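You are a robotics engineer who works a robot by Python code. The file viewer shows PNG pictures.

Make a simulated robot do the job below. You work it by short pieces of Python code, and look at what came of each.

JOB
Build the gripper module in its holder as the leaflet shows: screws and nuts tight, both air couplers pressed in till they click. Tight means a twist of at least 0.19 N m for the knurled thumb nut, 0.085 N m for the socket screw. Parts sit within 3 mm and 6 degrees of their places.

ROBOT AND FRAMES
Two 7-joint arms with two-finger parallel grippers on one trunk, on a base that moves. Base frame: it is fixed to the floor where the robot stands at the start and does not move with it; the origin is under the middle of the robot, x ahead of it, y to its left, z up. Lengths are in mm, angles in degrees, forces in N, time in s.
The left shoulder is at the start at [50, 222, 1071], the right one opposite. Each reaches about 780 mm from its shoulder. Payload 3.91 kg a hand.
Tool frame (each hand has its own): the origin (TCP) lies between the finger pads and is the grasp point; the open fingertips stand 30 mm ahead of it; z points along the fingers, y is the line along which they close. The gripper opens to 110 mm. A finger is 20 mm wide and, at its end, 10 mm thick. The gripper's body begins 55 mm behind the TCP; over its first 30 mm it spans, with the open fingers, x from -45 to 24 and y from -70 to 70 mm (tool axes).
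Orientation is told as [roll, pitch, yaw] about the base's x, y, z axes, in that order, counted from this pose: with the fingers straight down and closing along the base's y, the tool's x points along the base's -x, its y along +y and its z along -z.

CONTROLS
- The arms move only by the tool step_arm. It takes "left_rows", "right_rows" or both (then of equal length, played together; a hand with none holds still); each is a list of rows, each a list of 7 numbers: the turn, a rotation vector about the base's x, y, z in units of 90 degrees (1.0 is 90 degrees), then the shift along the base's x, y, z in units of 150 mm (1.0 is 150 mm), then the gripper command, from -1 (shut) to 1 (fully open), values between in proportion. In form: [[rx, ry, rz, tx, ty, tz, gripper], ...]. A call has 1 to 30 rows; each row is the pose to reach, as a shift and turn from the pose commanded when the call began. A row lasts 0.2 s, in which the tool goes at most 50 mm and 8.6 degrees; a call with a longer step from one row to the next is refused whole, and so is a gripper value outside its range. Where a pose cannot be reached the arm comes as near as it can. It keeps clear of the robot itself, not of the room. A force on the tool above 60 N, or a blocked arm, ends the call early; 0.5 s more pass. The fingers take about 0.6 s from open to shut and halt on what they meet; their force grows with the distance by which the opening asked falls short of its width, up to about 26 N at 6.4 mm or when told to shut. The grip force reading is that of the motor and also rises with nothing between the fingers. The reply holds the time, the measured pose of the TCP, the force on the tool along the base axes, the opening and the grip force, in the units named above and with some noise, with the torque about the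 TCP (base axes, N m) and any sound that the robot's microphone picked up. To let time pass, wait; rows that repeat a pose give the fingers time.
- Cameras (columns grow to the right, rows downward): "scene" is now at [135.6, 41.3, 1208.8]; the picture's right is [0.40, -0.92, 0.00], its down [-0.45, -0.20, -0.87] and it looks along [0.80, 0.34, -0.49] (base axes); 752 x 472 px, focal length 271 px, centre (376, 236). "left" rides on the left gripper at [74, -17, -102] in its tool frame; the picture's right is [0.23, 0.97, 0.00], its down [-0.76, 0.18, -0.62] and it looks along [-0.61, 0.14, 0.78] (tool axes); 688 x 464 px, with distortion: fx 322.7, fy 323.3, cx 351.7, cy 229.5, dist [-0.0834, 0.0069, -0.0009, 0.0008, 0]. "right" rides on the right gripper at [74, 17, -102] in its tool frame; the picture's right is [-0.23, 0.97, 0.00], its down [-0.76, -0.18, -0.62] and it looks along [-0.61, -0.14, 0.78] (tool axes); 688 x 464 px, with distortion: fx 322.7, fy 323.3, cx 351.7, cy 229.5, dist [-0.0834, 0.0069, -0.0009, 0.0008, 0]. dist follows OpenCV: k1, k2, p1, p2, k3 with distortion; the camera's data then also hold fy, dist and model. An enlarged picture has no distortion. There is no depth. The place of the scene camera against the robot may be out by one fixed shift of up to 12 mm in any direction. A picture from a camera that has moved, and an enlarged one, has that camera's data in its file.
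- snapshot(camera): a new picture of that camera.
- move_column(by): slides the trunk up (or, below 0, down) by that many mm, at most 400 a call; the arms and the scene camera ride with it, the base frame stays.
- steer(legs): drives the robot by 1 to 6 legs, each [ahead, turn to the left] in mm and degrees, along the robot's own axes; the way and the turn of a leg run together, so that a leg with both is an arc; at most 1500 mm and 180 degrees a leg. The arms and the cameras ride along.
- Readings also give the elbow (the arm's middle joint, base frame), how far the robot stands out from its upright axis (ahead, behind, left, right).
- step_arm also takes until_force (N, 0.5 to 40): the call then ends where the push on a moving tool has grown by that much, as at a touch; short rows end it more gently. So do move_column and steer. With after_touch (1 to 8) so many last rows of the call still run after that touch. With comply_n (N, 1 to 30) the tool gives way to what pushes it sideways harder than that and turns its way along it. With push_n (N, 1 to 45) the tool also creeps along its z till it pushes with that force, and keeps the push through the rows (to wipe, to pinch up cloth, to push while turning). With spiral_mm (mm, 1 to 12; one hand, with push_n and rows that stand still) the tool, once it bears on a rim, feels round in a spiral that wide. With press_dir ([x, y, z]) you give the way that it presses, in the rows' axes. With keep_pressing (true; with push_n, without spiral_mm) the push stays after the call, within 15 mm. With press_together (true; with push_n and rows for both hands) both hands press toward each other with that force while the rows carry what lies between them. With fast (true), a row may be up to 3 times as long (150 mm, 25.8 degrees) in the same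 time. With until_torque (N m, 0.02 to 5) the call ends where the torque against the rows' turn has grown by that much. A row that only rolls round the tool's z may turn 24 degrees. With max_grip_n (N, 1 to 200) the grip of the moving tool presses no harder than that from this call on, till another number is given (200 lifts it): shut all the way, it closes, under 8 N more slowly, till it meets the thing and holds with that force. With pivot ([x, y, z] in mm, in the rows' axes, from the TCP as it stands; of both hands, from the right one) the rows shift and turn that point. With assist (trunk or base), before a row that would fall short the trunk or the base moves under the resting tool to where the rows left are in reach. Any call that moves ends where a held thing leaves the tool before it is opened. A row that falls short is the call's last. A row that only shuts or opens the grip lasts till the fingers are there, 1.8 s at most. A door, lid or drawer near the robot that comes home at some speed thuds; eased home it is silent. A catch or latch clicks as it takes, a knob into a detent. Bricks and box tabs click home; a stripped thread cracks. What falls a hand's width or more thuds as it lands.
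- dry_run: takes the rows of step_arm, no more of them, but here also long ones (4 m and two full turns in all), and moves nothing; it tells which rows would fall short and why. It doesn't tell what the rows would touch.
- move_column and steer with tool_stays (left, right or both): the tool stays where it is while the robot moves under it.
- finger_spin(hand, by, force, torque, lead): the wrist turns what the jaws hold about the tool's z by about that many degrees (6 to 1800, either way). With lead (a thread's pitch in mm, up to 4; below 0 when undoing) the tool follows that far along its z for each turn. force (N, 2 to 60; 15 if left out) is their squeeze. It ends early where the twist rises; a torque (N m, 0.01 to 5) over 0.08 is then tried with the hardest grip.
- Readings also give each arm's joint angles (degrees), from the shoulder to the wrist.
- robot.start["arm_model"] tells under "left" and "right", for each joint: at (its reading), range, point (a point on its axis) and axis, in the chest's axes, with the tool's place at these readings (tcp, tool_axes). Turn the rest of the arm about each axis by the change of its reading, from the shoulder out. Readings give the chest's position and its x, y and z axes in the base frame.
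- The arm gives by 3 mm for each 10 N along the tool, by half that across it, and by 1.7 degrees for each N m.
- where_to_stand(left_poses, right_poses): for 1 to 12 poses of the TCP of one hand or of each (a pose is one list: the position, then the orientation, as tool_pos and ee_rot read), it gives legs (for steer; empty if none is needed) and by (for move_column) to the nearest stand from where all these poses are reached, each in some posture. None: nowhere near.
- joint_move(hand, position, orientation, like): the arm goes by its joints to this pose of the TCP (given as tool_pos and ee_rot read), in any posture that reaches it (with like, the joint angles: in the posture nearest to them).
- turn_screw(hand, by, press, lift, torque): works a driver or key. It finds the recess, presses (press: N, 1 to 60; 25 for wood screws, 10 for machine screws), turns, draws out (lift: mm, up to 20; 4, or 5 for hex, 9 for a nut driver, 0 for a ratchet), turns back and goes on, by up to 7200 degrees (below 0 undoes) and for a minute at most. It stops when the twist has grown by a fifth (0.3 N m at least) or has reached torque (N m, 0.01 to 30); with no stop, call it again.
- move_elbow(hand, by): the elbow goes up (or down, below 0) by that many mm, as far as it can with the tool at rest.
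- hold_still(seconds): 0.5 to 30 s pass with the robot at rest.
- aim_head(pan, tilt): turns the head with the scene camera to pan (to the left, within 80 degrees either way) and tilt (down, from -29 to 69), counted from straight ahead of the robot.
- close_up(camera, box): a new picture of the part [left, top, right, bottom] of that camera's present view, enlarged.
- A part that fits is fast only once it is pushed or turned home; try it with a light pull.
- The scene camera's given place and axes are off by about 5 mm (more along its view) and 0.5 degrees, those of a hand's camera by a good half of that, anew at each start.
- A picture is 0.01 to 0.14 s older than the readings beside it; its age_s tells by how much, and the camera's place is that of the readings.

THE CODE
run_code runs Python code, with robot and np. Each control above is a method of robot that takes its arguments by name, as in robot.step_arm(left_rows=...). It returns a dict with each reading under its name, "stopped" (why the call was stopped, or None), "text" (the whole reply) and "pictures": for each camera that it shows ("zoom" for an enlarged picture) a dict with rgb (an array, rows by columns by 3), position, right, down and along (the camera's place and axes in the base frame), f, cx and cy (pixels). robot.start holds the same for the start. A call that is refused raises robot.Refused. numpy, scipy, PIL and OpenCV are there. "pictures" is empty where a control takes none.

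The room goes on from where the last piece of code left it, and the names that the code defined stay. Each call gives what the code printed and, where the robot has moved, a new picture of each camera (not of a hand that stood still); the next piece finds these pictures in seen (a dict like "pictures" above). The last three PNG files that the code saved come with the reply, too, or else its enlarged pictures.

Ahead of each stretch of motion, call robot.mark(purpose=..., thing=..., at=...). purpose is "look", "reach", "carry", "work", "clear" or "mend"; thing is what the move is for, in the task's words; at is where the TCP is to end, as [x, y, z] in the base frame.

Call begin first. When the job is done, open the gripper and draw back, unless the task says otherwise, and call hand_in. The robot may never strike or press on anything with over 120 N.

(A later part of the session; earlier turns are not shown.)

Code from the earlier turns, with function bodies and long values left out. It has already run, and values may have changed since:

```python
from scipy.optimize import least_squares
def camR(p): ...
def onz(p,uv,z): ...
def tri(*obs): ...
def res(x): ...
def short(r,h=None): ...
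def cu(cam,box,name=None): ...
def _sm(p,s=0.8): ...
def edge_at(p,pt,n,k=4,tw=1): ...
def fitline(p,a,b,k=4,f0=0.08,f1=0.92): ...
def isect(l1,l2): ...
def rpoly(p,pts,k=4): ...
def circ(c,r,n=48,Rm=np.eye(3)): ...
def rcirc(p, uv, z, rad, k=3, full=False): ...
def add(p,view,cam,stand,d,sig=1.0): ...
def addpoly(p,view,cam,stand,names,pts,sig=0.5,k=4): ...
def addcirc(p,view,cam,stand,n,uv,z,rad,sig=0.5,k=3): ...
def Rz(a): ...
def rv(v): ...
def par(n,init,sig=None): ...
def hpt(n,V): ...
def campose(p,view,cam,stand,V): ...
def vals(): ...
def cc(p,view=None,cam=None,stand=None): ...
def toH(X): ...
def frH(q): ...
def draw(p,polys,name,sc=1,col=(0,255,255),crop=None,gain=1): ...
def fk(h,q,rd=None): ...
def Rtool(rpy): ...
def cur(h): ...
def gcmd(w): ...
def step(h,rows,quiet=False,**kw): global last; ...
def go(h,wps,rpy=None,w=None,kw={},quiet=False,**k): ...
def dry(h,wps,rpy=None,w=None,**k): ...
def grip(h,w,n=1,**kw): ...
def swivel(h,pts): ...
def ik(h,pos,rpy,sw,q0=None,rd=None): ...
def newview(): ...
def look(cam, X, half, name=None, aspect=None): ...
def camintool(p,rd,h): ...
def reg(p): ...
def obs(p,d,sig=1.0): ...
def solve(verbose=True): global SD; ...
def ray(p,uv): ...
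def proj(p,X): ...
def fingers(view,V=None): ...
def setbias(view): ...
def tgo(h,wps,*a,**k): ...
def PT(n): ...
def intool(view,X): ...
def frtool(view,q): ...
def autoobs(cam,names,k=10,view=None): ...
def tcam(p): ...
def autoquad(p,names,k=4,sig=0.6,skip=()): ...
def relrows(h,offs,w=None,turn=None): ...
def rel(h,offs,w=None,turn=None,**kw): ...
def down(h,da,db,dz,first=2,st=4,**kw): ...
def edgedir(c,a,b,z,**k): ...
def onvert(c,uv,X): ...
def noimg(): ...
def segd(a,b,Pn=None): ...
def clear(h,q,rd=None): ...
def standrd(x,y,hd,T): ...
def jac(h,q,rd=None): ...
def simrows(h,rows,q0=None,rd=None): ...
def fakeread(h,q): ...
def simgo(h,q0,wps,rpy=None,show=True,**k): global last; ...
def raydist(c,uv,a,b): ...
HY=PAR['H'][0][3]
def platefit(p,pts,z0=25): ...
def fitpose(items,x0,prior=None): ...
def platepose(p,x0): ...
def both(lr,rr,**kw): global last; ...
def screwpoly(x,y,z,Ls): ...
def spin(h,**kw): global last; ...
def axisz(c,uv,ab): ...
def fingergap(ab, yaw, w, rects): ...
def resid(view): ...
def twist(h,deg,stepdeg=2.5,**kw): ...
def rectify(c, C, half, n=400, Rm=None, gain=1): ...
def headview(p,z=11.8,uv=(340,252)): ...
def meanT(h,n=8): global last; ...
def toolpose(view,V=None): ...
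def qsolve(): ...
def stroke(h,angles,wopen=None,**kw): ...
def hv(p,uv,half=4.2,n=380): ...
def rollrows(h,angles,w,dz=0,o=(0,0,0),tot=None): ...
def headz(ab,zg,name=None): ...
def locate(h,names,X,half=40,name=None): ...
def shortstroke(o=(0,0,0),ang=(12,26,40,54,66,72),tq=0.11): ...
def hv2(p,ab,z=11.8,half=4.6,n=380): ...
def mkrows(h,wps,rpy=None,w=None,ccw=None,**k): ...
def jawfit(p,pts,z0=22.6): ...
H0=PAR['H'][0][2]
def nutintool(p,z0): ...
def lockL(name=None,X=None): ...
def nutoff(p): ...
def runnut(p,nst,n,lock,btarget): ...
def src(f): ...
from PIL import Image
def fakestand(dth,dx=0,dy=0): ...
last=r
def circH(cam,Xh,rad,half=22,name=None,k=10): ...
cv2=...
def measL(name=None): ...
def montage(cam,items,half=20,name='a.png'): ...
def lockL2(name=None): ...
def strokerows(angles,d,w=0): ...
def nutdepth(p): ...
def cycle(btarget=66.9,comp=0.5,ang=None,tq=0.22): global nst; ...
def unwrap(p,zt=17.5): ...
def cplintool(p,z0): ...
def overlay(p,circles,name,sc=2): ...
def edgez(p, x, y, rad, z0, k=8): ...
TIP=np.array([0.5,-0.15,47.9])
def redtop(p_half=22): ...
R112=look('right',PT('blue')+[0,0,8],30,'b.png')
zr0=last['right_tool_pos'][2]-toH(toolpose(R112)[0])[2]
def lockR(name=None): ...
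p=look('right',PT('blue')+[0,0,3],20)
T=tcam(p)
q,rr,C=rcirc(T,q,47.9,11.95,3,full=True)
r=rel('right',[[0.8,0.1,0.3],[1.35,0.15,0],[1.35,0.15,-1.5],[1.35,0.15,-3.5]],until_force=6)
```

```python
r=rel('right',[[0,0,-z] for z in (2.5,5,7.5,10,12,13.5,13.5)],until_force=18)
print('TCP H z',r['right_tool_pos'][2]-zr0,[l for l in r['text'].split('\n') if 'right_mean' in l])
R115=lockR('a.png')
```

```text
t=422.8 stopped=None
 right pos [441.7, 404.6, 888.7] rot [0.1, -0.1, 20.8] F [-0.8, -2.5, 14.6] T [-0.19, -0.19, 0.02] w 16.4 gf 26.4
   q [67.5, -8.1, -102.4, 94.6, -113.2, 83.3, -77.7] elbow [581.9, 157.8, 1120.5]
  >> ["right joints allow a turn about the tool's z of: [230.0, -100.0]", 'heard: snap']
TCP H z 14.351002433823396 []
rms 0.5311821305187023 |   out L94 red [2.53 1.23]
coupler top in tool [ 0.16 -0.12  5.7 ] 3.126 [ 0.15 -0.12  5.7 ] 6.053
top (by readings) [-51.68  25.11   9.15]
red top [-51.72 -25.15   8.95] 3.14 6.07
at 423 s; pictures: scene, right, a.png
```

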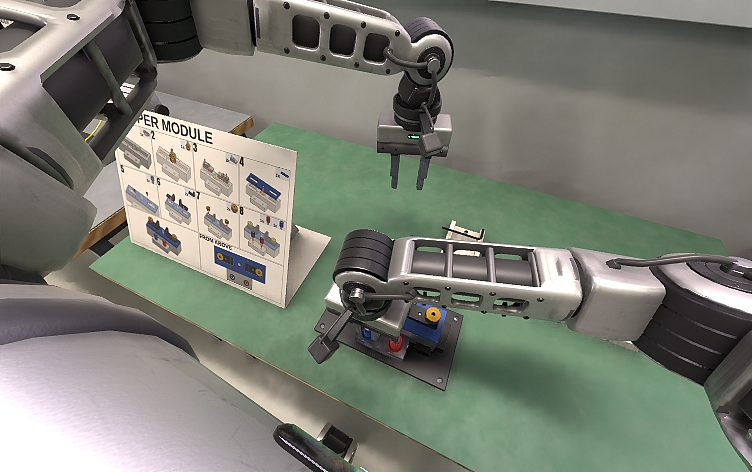

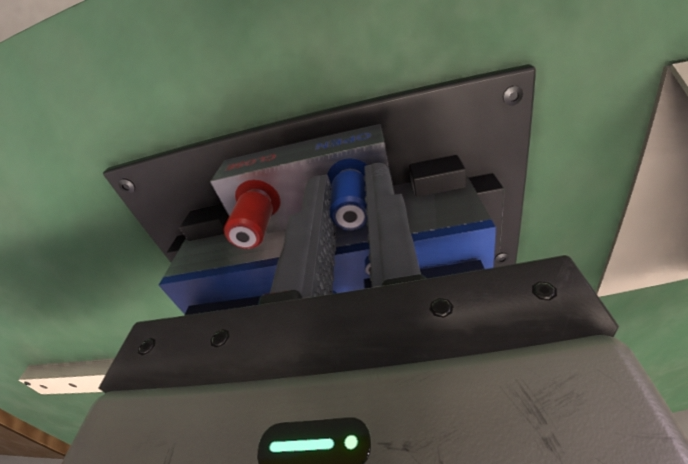

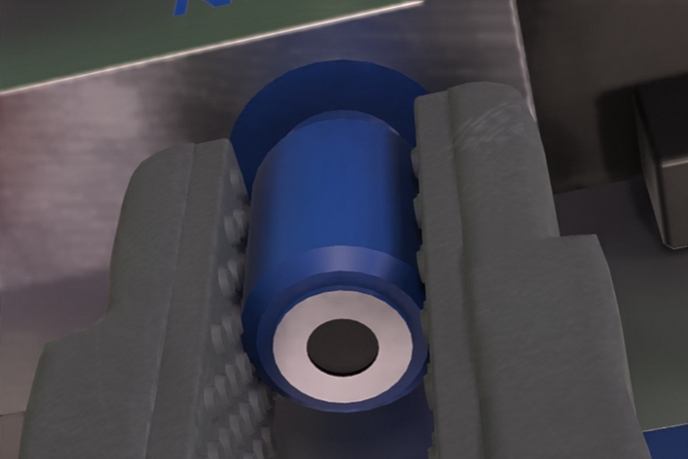

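```python
r=rel('right',[[0,0,z] for z in (3,5.8,7.3,7.3,7.3)])
print('TCP H z',r['right_tool_pos'][2]-zr0,[l for l in r['text'].split('\n') if 'right_mean' in l])
R116=lockR('a.png')
p0=cur('right')[0];wps=[p0+[0,0,75],frH([-50,-90,125]),frH([10,-200,135])]
k=dict(vmax=40,ramp=3,ramp2=3,blend=30,rot_span=(0.2,1.0))
qs=simgo('right',None,wps,[0,0,HY+20],**k)
```

```text
t=423.9 stopped=None
 right pos [441.7, 404.6, 888.7] rot [0.2, 0.0, 20.8] F [-0.6, 0.1, -3.6] T [-0.05, -0.22, 0.05] w 16.4 gf 25.7
   q [67.7, -8.0, -102.5, 94.8, -113.1, 83.2, -77.6] elbow [585.4, 154.2, 1120.3]
  >> ["right joints allow a turn about the tool's z of: [240.0, -100.0]"]
TCP H z 14.351002433823396 ['right_mean force: [-0.77, 0.82, -2.72]']
rms 0.5311700554955263 |   out L94 red [2.53 1.22]
coupler top in tool [ 0.15 -0.1   5.7 ] 3.127 [ 0.14 -0.11  5.7 ] 6.054
top (by readings) [-51.7   25.16   9.15]
red top [-51.78 -25.08   8.95] 3.14 6.06
   [-52.  25.  52.] [  71.   -8.  -98.   98. -109.   87.  -76.] sw -10 m 15 [490. 241. 186.]
   [-51. -22. 102.] [  76.    1.  -93.  111. -104.   92.  -79.] sw -9 m 23 [538. 297. 241.]
   [-44. -97. 123.] [  79.   16.  -91.  123. -101.   92.  -88.] sw -7 m 21 [614. 364. 316.]
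   [  -9. -166.  130.] [  81.   31.  -90.  125.  -99.   91. -107.] sw -4 m 19 [650. 416. 380.]
   [  10. -200.  133.] [  82.   38.  -89.  124.  -98.   90. -118.] sw -3 m 20 [652. 444. 413.]
   [  10. -200.  133.] [  82.   38.  -89.  124.  -98.   90. -118.] sw -3 m 20 [652. 444. 413.]
at 424 s; pictures: scene, a.png
```

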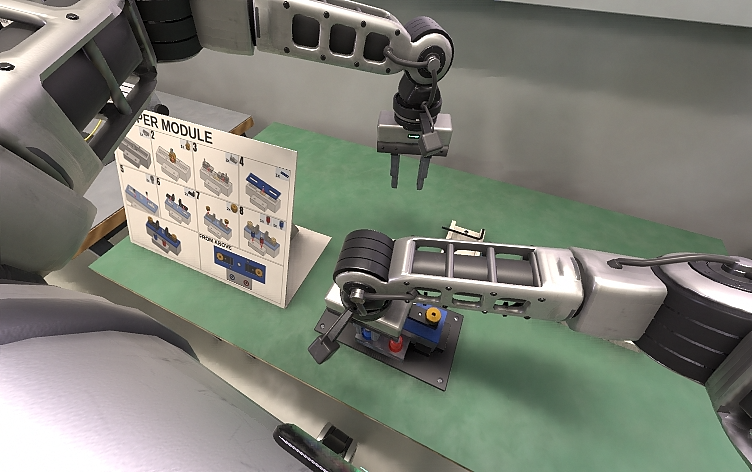

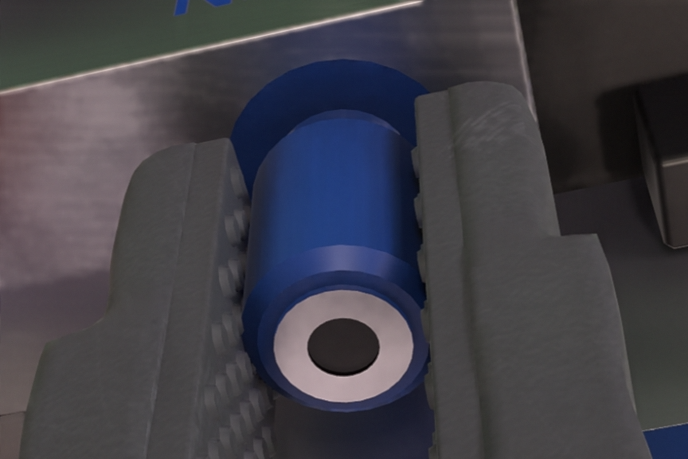

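```python
E=frH([10,-270,145])
robot.mark(purpose='clear',thing='blue air coupler',at=[float(v) for v in E])
r=grip('right',32)
wps=[cur('right')[0]+[0,0,80],frH([-45,-90,130]),E]
rows=mkrows('right',wps,None,70,vmax=40,ramp=3,ramp2=3,blend=30,w_span=(0.25,0.8));d=robot.dry_run(right_rows=rows)['text'];print(len(rows),d)
if r['right_gripper_width']>28 and d.startswith('every'):
    r=step('right',rows)
    newview();S1=look('scene',frH([-20,0,5]),125,'a.png');S2=look('scene',frH([0,58,25]),55,'b.png');S3=look('scene',frH([0,-58,25]),55,'c.png')
```

```text
t=424.5 stopped=None
 right pos [443.3, 405.0, 890.1] rot [-0.1, 0.4, 20.8] F [0.2, -0.3, 0.6] T [-0.03, 0.04, -0.03] w 31.8 gf 0.1
   q [67.8, -8.2, -102.2, 94.5, -112.5, 83.5, -78.0] elbow [581.5, 155.1, 1120.3]
  >> ["right joints allow a turn about the tool's z of: [240.0, -100.0]"]
12 every row is in reach
t=427.3 stopped=None
 right pos [602.1, 147.8, 1018.5] rot [0.5, 0.1, 20.7] F [0.2, -0.7, -0.6] T [-0.02, 0.0, 0.02] w 69.4 gf 0.1
   q [80.1, 52.9, -84.6, 128.2, -95.9, 91.3, -109.2] elbow [592.1, -139.7, 1200.9]
  >> ["right joints allow a turn about the tool's z of: [280.0, -60.0]"]
at 427 s; pictures: scene, right, a.png, b.png, c.png
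```

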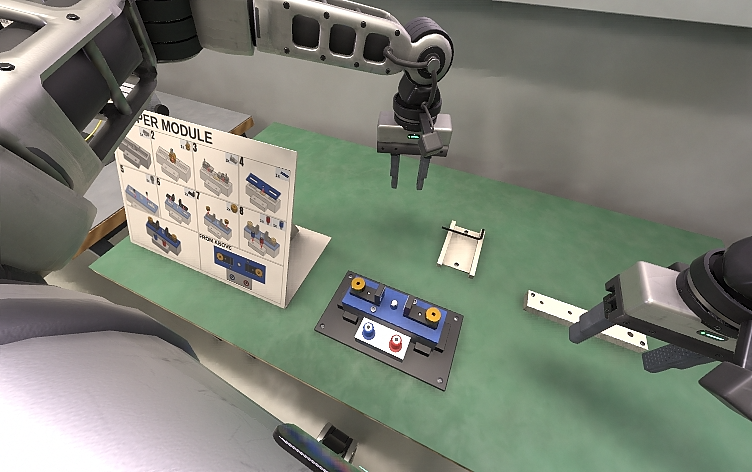

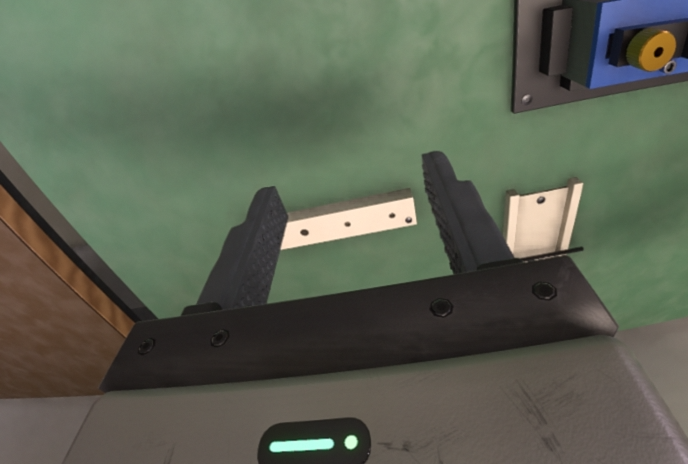

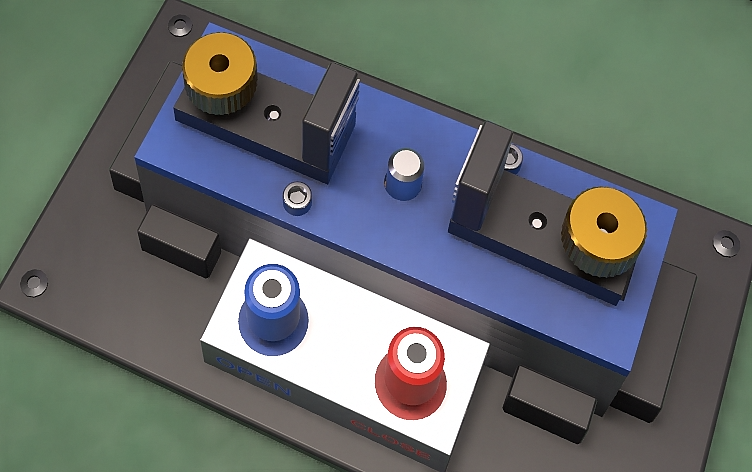

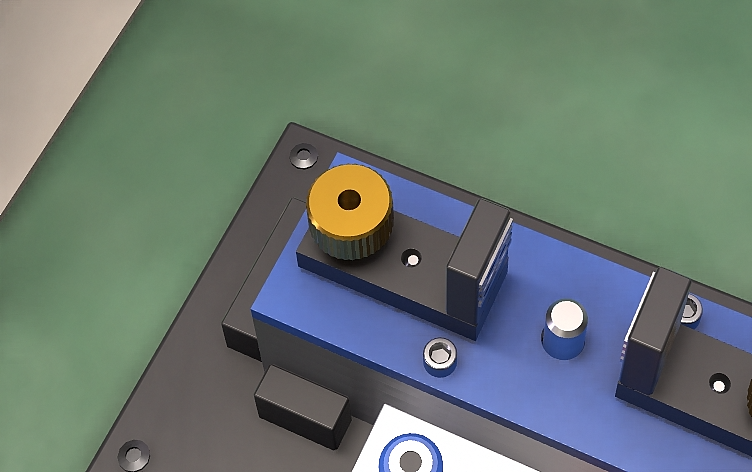

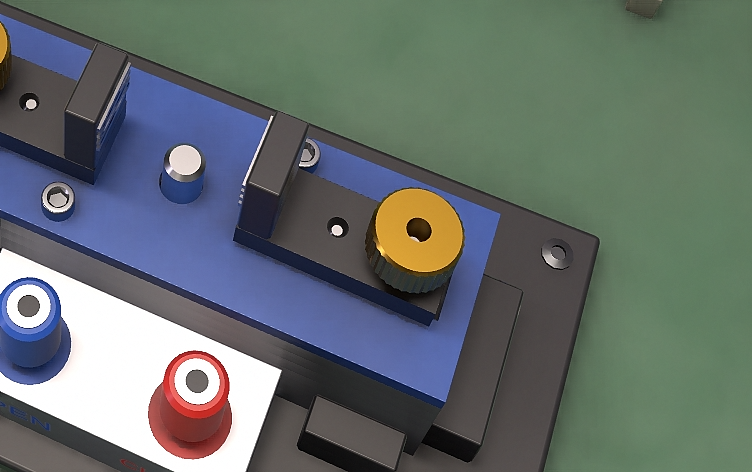

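```python
obs(S1,{'sc_bl':(180,24.5),'sc_fl':(33.5,282),'sc_br':(727,242),'hd1':(297,195.5)},1.0)
obs(S2,{'hd1':(440,353.5),'sc_bl':(303.5,155),'sc_fl':(133.5,455)},1.0);obs(S3,{'hd1':(57.5,197),'sc_br':(556.5,252)},1.0);qsolve()
def m(p,uv,z): return toH(onz(cc(p),uv,H0+z))
def mc(p,uv,z,rad): x=rcirc(cc(p),uv,H0+z,rad,3,full=True);return toH(x[2]),round(x[1],2)
print('nutL',mc(S2,(349,200),38.2,3.3),mc(S2,(349,200),38.2,11.5));print('nutR',mc(S3,(419,230),38.2,3.3),mc(S3,(419,230),38.2,11.5))
print('pinL',mc(S2,(413,260),16.6,1.55),'hole',mc(S2,(411.5,258.5),18.2,3));print('pinR',mc(S3,(337,229.5),16.6,1.55),'hole',mc(S3,(338.5,226.5),18.2,3))
print('blue',mc(S1,(272,288),8.95,6.05),'red',mc(S1,(417,352.5),8.95,6.05),'hd1',mc(S2,(440,353.5),11.6,3.25))
print('plate',m(S1,(135,157),5.85),m(S1,(632,364),5.85),m(S1,(678,210),5.85),m(S1,(209,22),5.85))
def linefit(p,a,b,z,k=3):
    c=cc(p);a=np.array(a,float);b=np.array(b,float);t=(b-a)/np.linalg.norm(b-a);E=[]
    for f in np.linspace(0.05,0.95,40):
        e,g=edge_at(c,a+(b-a)*f,np.array([-t[1],t[0]]),k,0)
        if e is not None: E.append(toH(onz(c,e,H0+z))[:2])
    E=np.array(E);o=least_squares(lambda x:E[:,0]-x[0]-x[1]*(E[:,1]-E[:,1].mean()),[E[:,0].mean(),0],loss='cauchy',f_scale=0.1);return o.x[0].round(2),np.degrees(o.x[1]).round(2),E[:,1].min().round(1),E[:,1].max().round(1)
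print('jawL foot',linefit(S2,(299,270),(476,339),6.2),'jawR foot',linefit(S3,(234,240),(431,325),6.2),'plate edge',linefit(S1,(135,157),(632,364),5.85))
print('upL',[m(S2,uv,47) for uv in ((447,265),(476,276),(509,209),(481,200))]);print('upR',[m(S3,uv,47) for uv in ((247,183),(280,196),(309,122),(277,112))])
z=cu('scene',[140,205,280,293],'a.png')
```

```text
rms 0.5304618314686755 |   out L94 red [2.54 1.22]
nutL (array([ 0.66, 68.1 , 38.13]), np.float64(3.31)) (array([ 0.67, 68.13, 38.13]), np.float64(11.57))
nutR (array([ -0.26, -66.57,  38.13]), np.float64(3.32)) (array([ -0.27, -66.57,  38.13]), np.float64(11.55))
pinL (array([ 0.42, 48.16, 16.53]), np.float64(1.55)) hole (array([ 0.07, 48.6 , 18.13]), np.float64(2.96))
pinR (array([  0.16, -46.52,  16.53]), np.float64(1.55)) hole (array([  0.66, -46.39,  18.13]), np.float64(2.75))
blue (array([-51.9 ,  25.02,   8.88]), np.float64(6.03)) red (array([-52.04, -25.05,   8.88]), np.float64(6.04)) hd1 (array([-20.87,  29.95,  11.53]), np.float64(3.27))
plate [-28.75  87.51   5.78] [-26.93 -88.26   5.78] [ 28.41 -88.69   5.78] [29.15 87.72  5.78]
jawL foot (np.float64(-11.13), np.float64(0.16), np.float64(25.7), np.float64(77.4)) jawR foot (np.float64(-10.94), np.float64(1.04), np.float64(-76.0), np.float64(-23.5)) plate edge (np.float64(-28.9), np.float64(0.09), np.float64(-68.9), np.float64(77.9))
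upL [array([-10.56,  32.21,  46.93]), array([-10.34,  23.65,  46.93]), array([12.1 , 23.23, 46.93]), array([11.51, 31.53, 46.93])]
upR [array([-10.48, -20.77,  46.93]), array([-10.36, -30.01,  46.93]), array([ 12.92, -30.24,  46.93]), array([ 12.18, -21.27,  46.93])]
at 427 s; pictures: a.png
```

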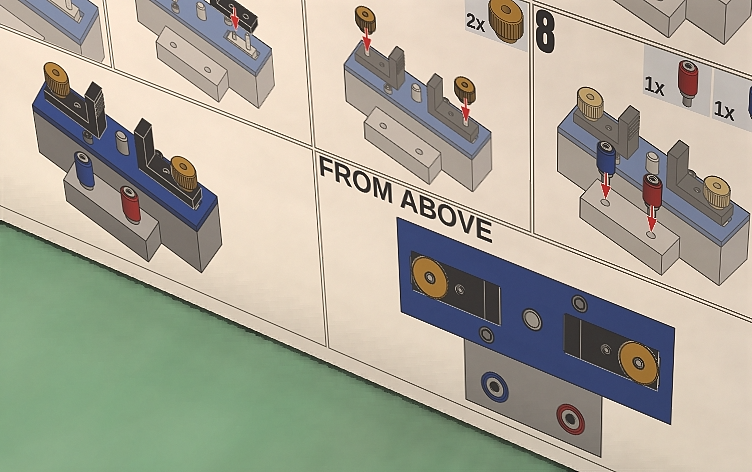

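```python
z=cu('scene',[205,240,285,290],'a.png');print(z['rgb'].shape,z['f'])
im=cv2.resize(z['rgb'],None,fx=2,fy=2,interpolation=cv2.INTER_CUBIC);Image.fromarray(im).save('a.png')
```

```text
(472, 752, 3) 2545.3
at 427 s; pictures: a.png
```

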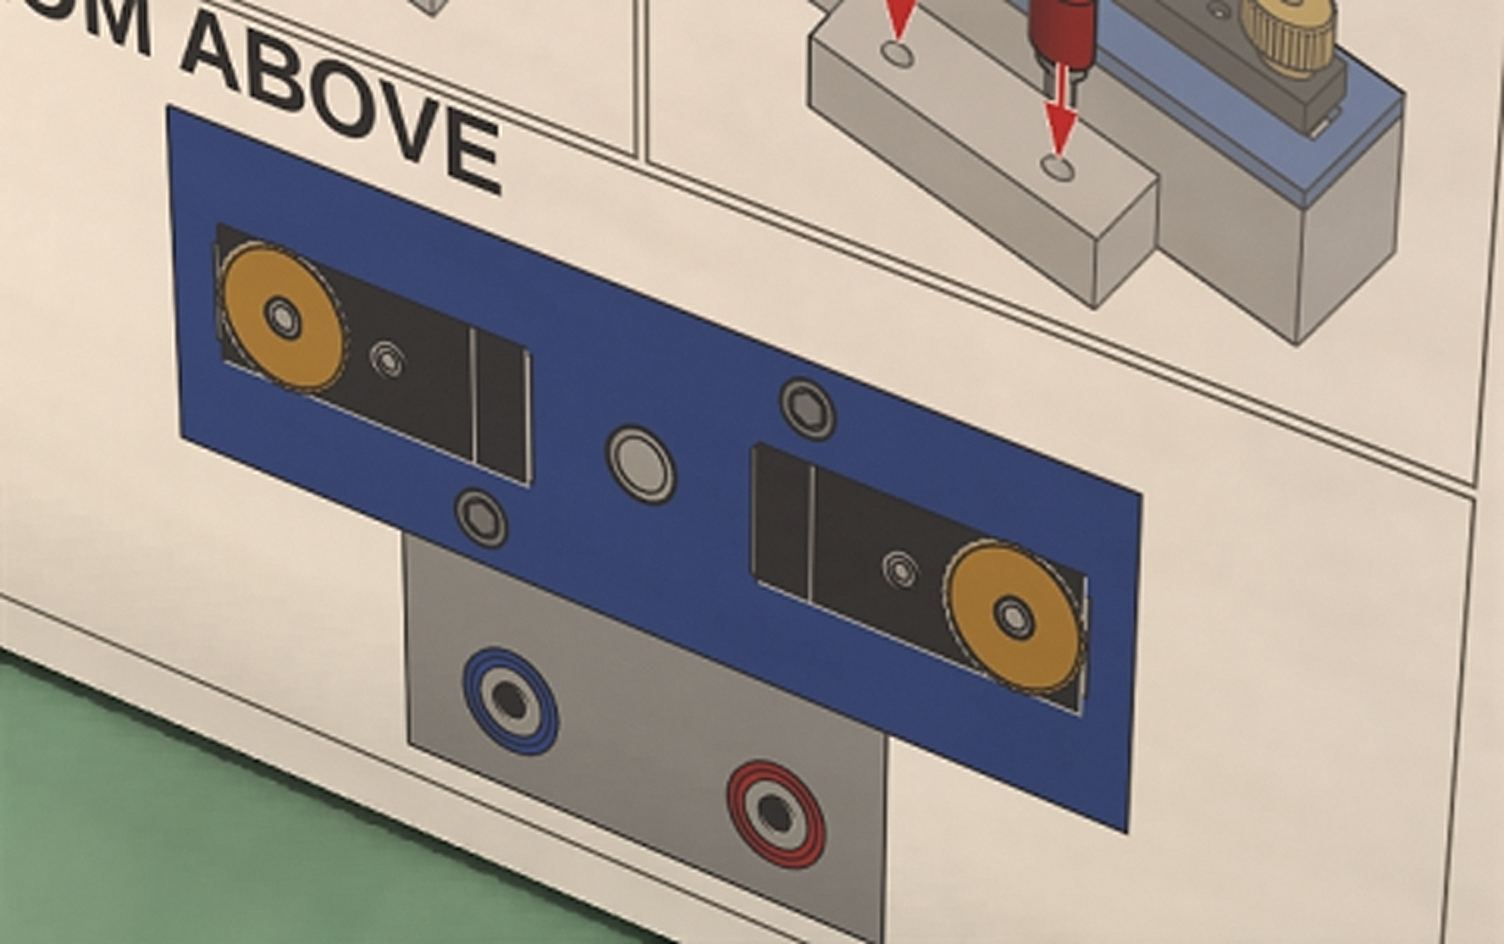

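```python
srcp=np.float32([(167,104),(1142,493),(1128,834),(181,437)]);dst=np.float32([(29,88),(29,-88),(-29,-88),(-29,88)])
M=cv2.getPerspectiveTransform(srcp,dst)
pts={'nutL':(284,318),'nutR':(1014,617),'pinL':(388,361),'pinR':(900,570),'rod':(641,464),'hd1':(481,518),'hd2':(808,408),'blue':(511,700),'red':(776,814),'upL':(474,395),'upR':(812,533)}
for n,q in pts.items(): print(n,cv2.perspectiveTransform(np.float32([[q]]),M)[0,0])
print(last['left_gripper_width'],last['right_gripper_width'],toH(np.array(last['left_tool_pos'])),toH(np.array(last['right_tool_pos'])))
```

```text
nutL [-0.03 66.82]
nutR [ -0.07 -66.95]
pinL [-0.11 47.03]
pinR [ -0.01 -46.82]
rod [-0.01 -0.07]
hd1 [-21.02  29.92]
hd2 [ 20.97 -30.11]
blue [-51.53  24.71]
red [-51.69 -25.13]
upL [ 0.1  30.86]
upR [  0.16 -31.09]
35.9 69.4 [189.8   55.21 139.78] [   7.6  -271.29  144.88]
at 427 s; pictures: none, as the robot has not moved
```

Request:
hand_in()

```text
Handed in.
```

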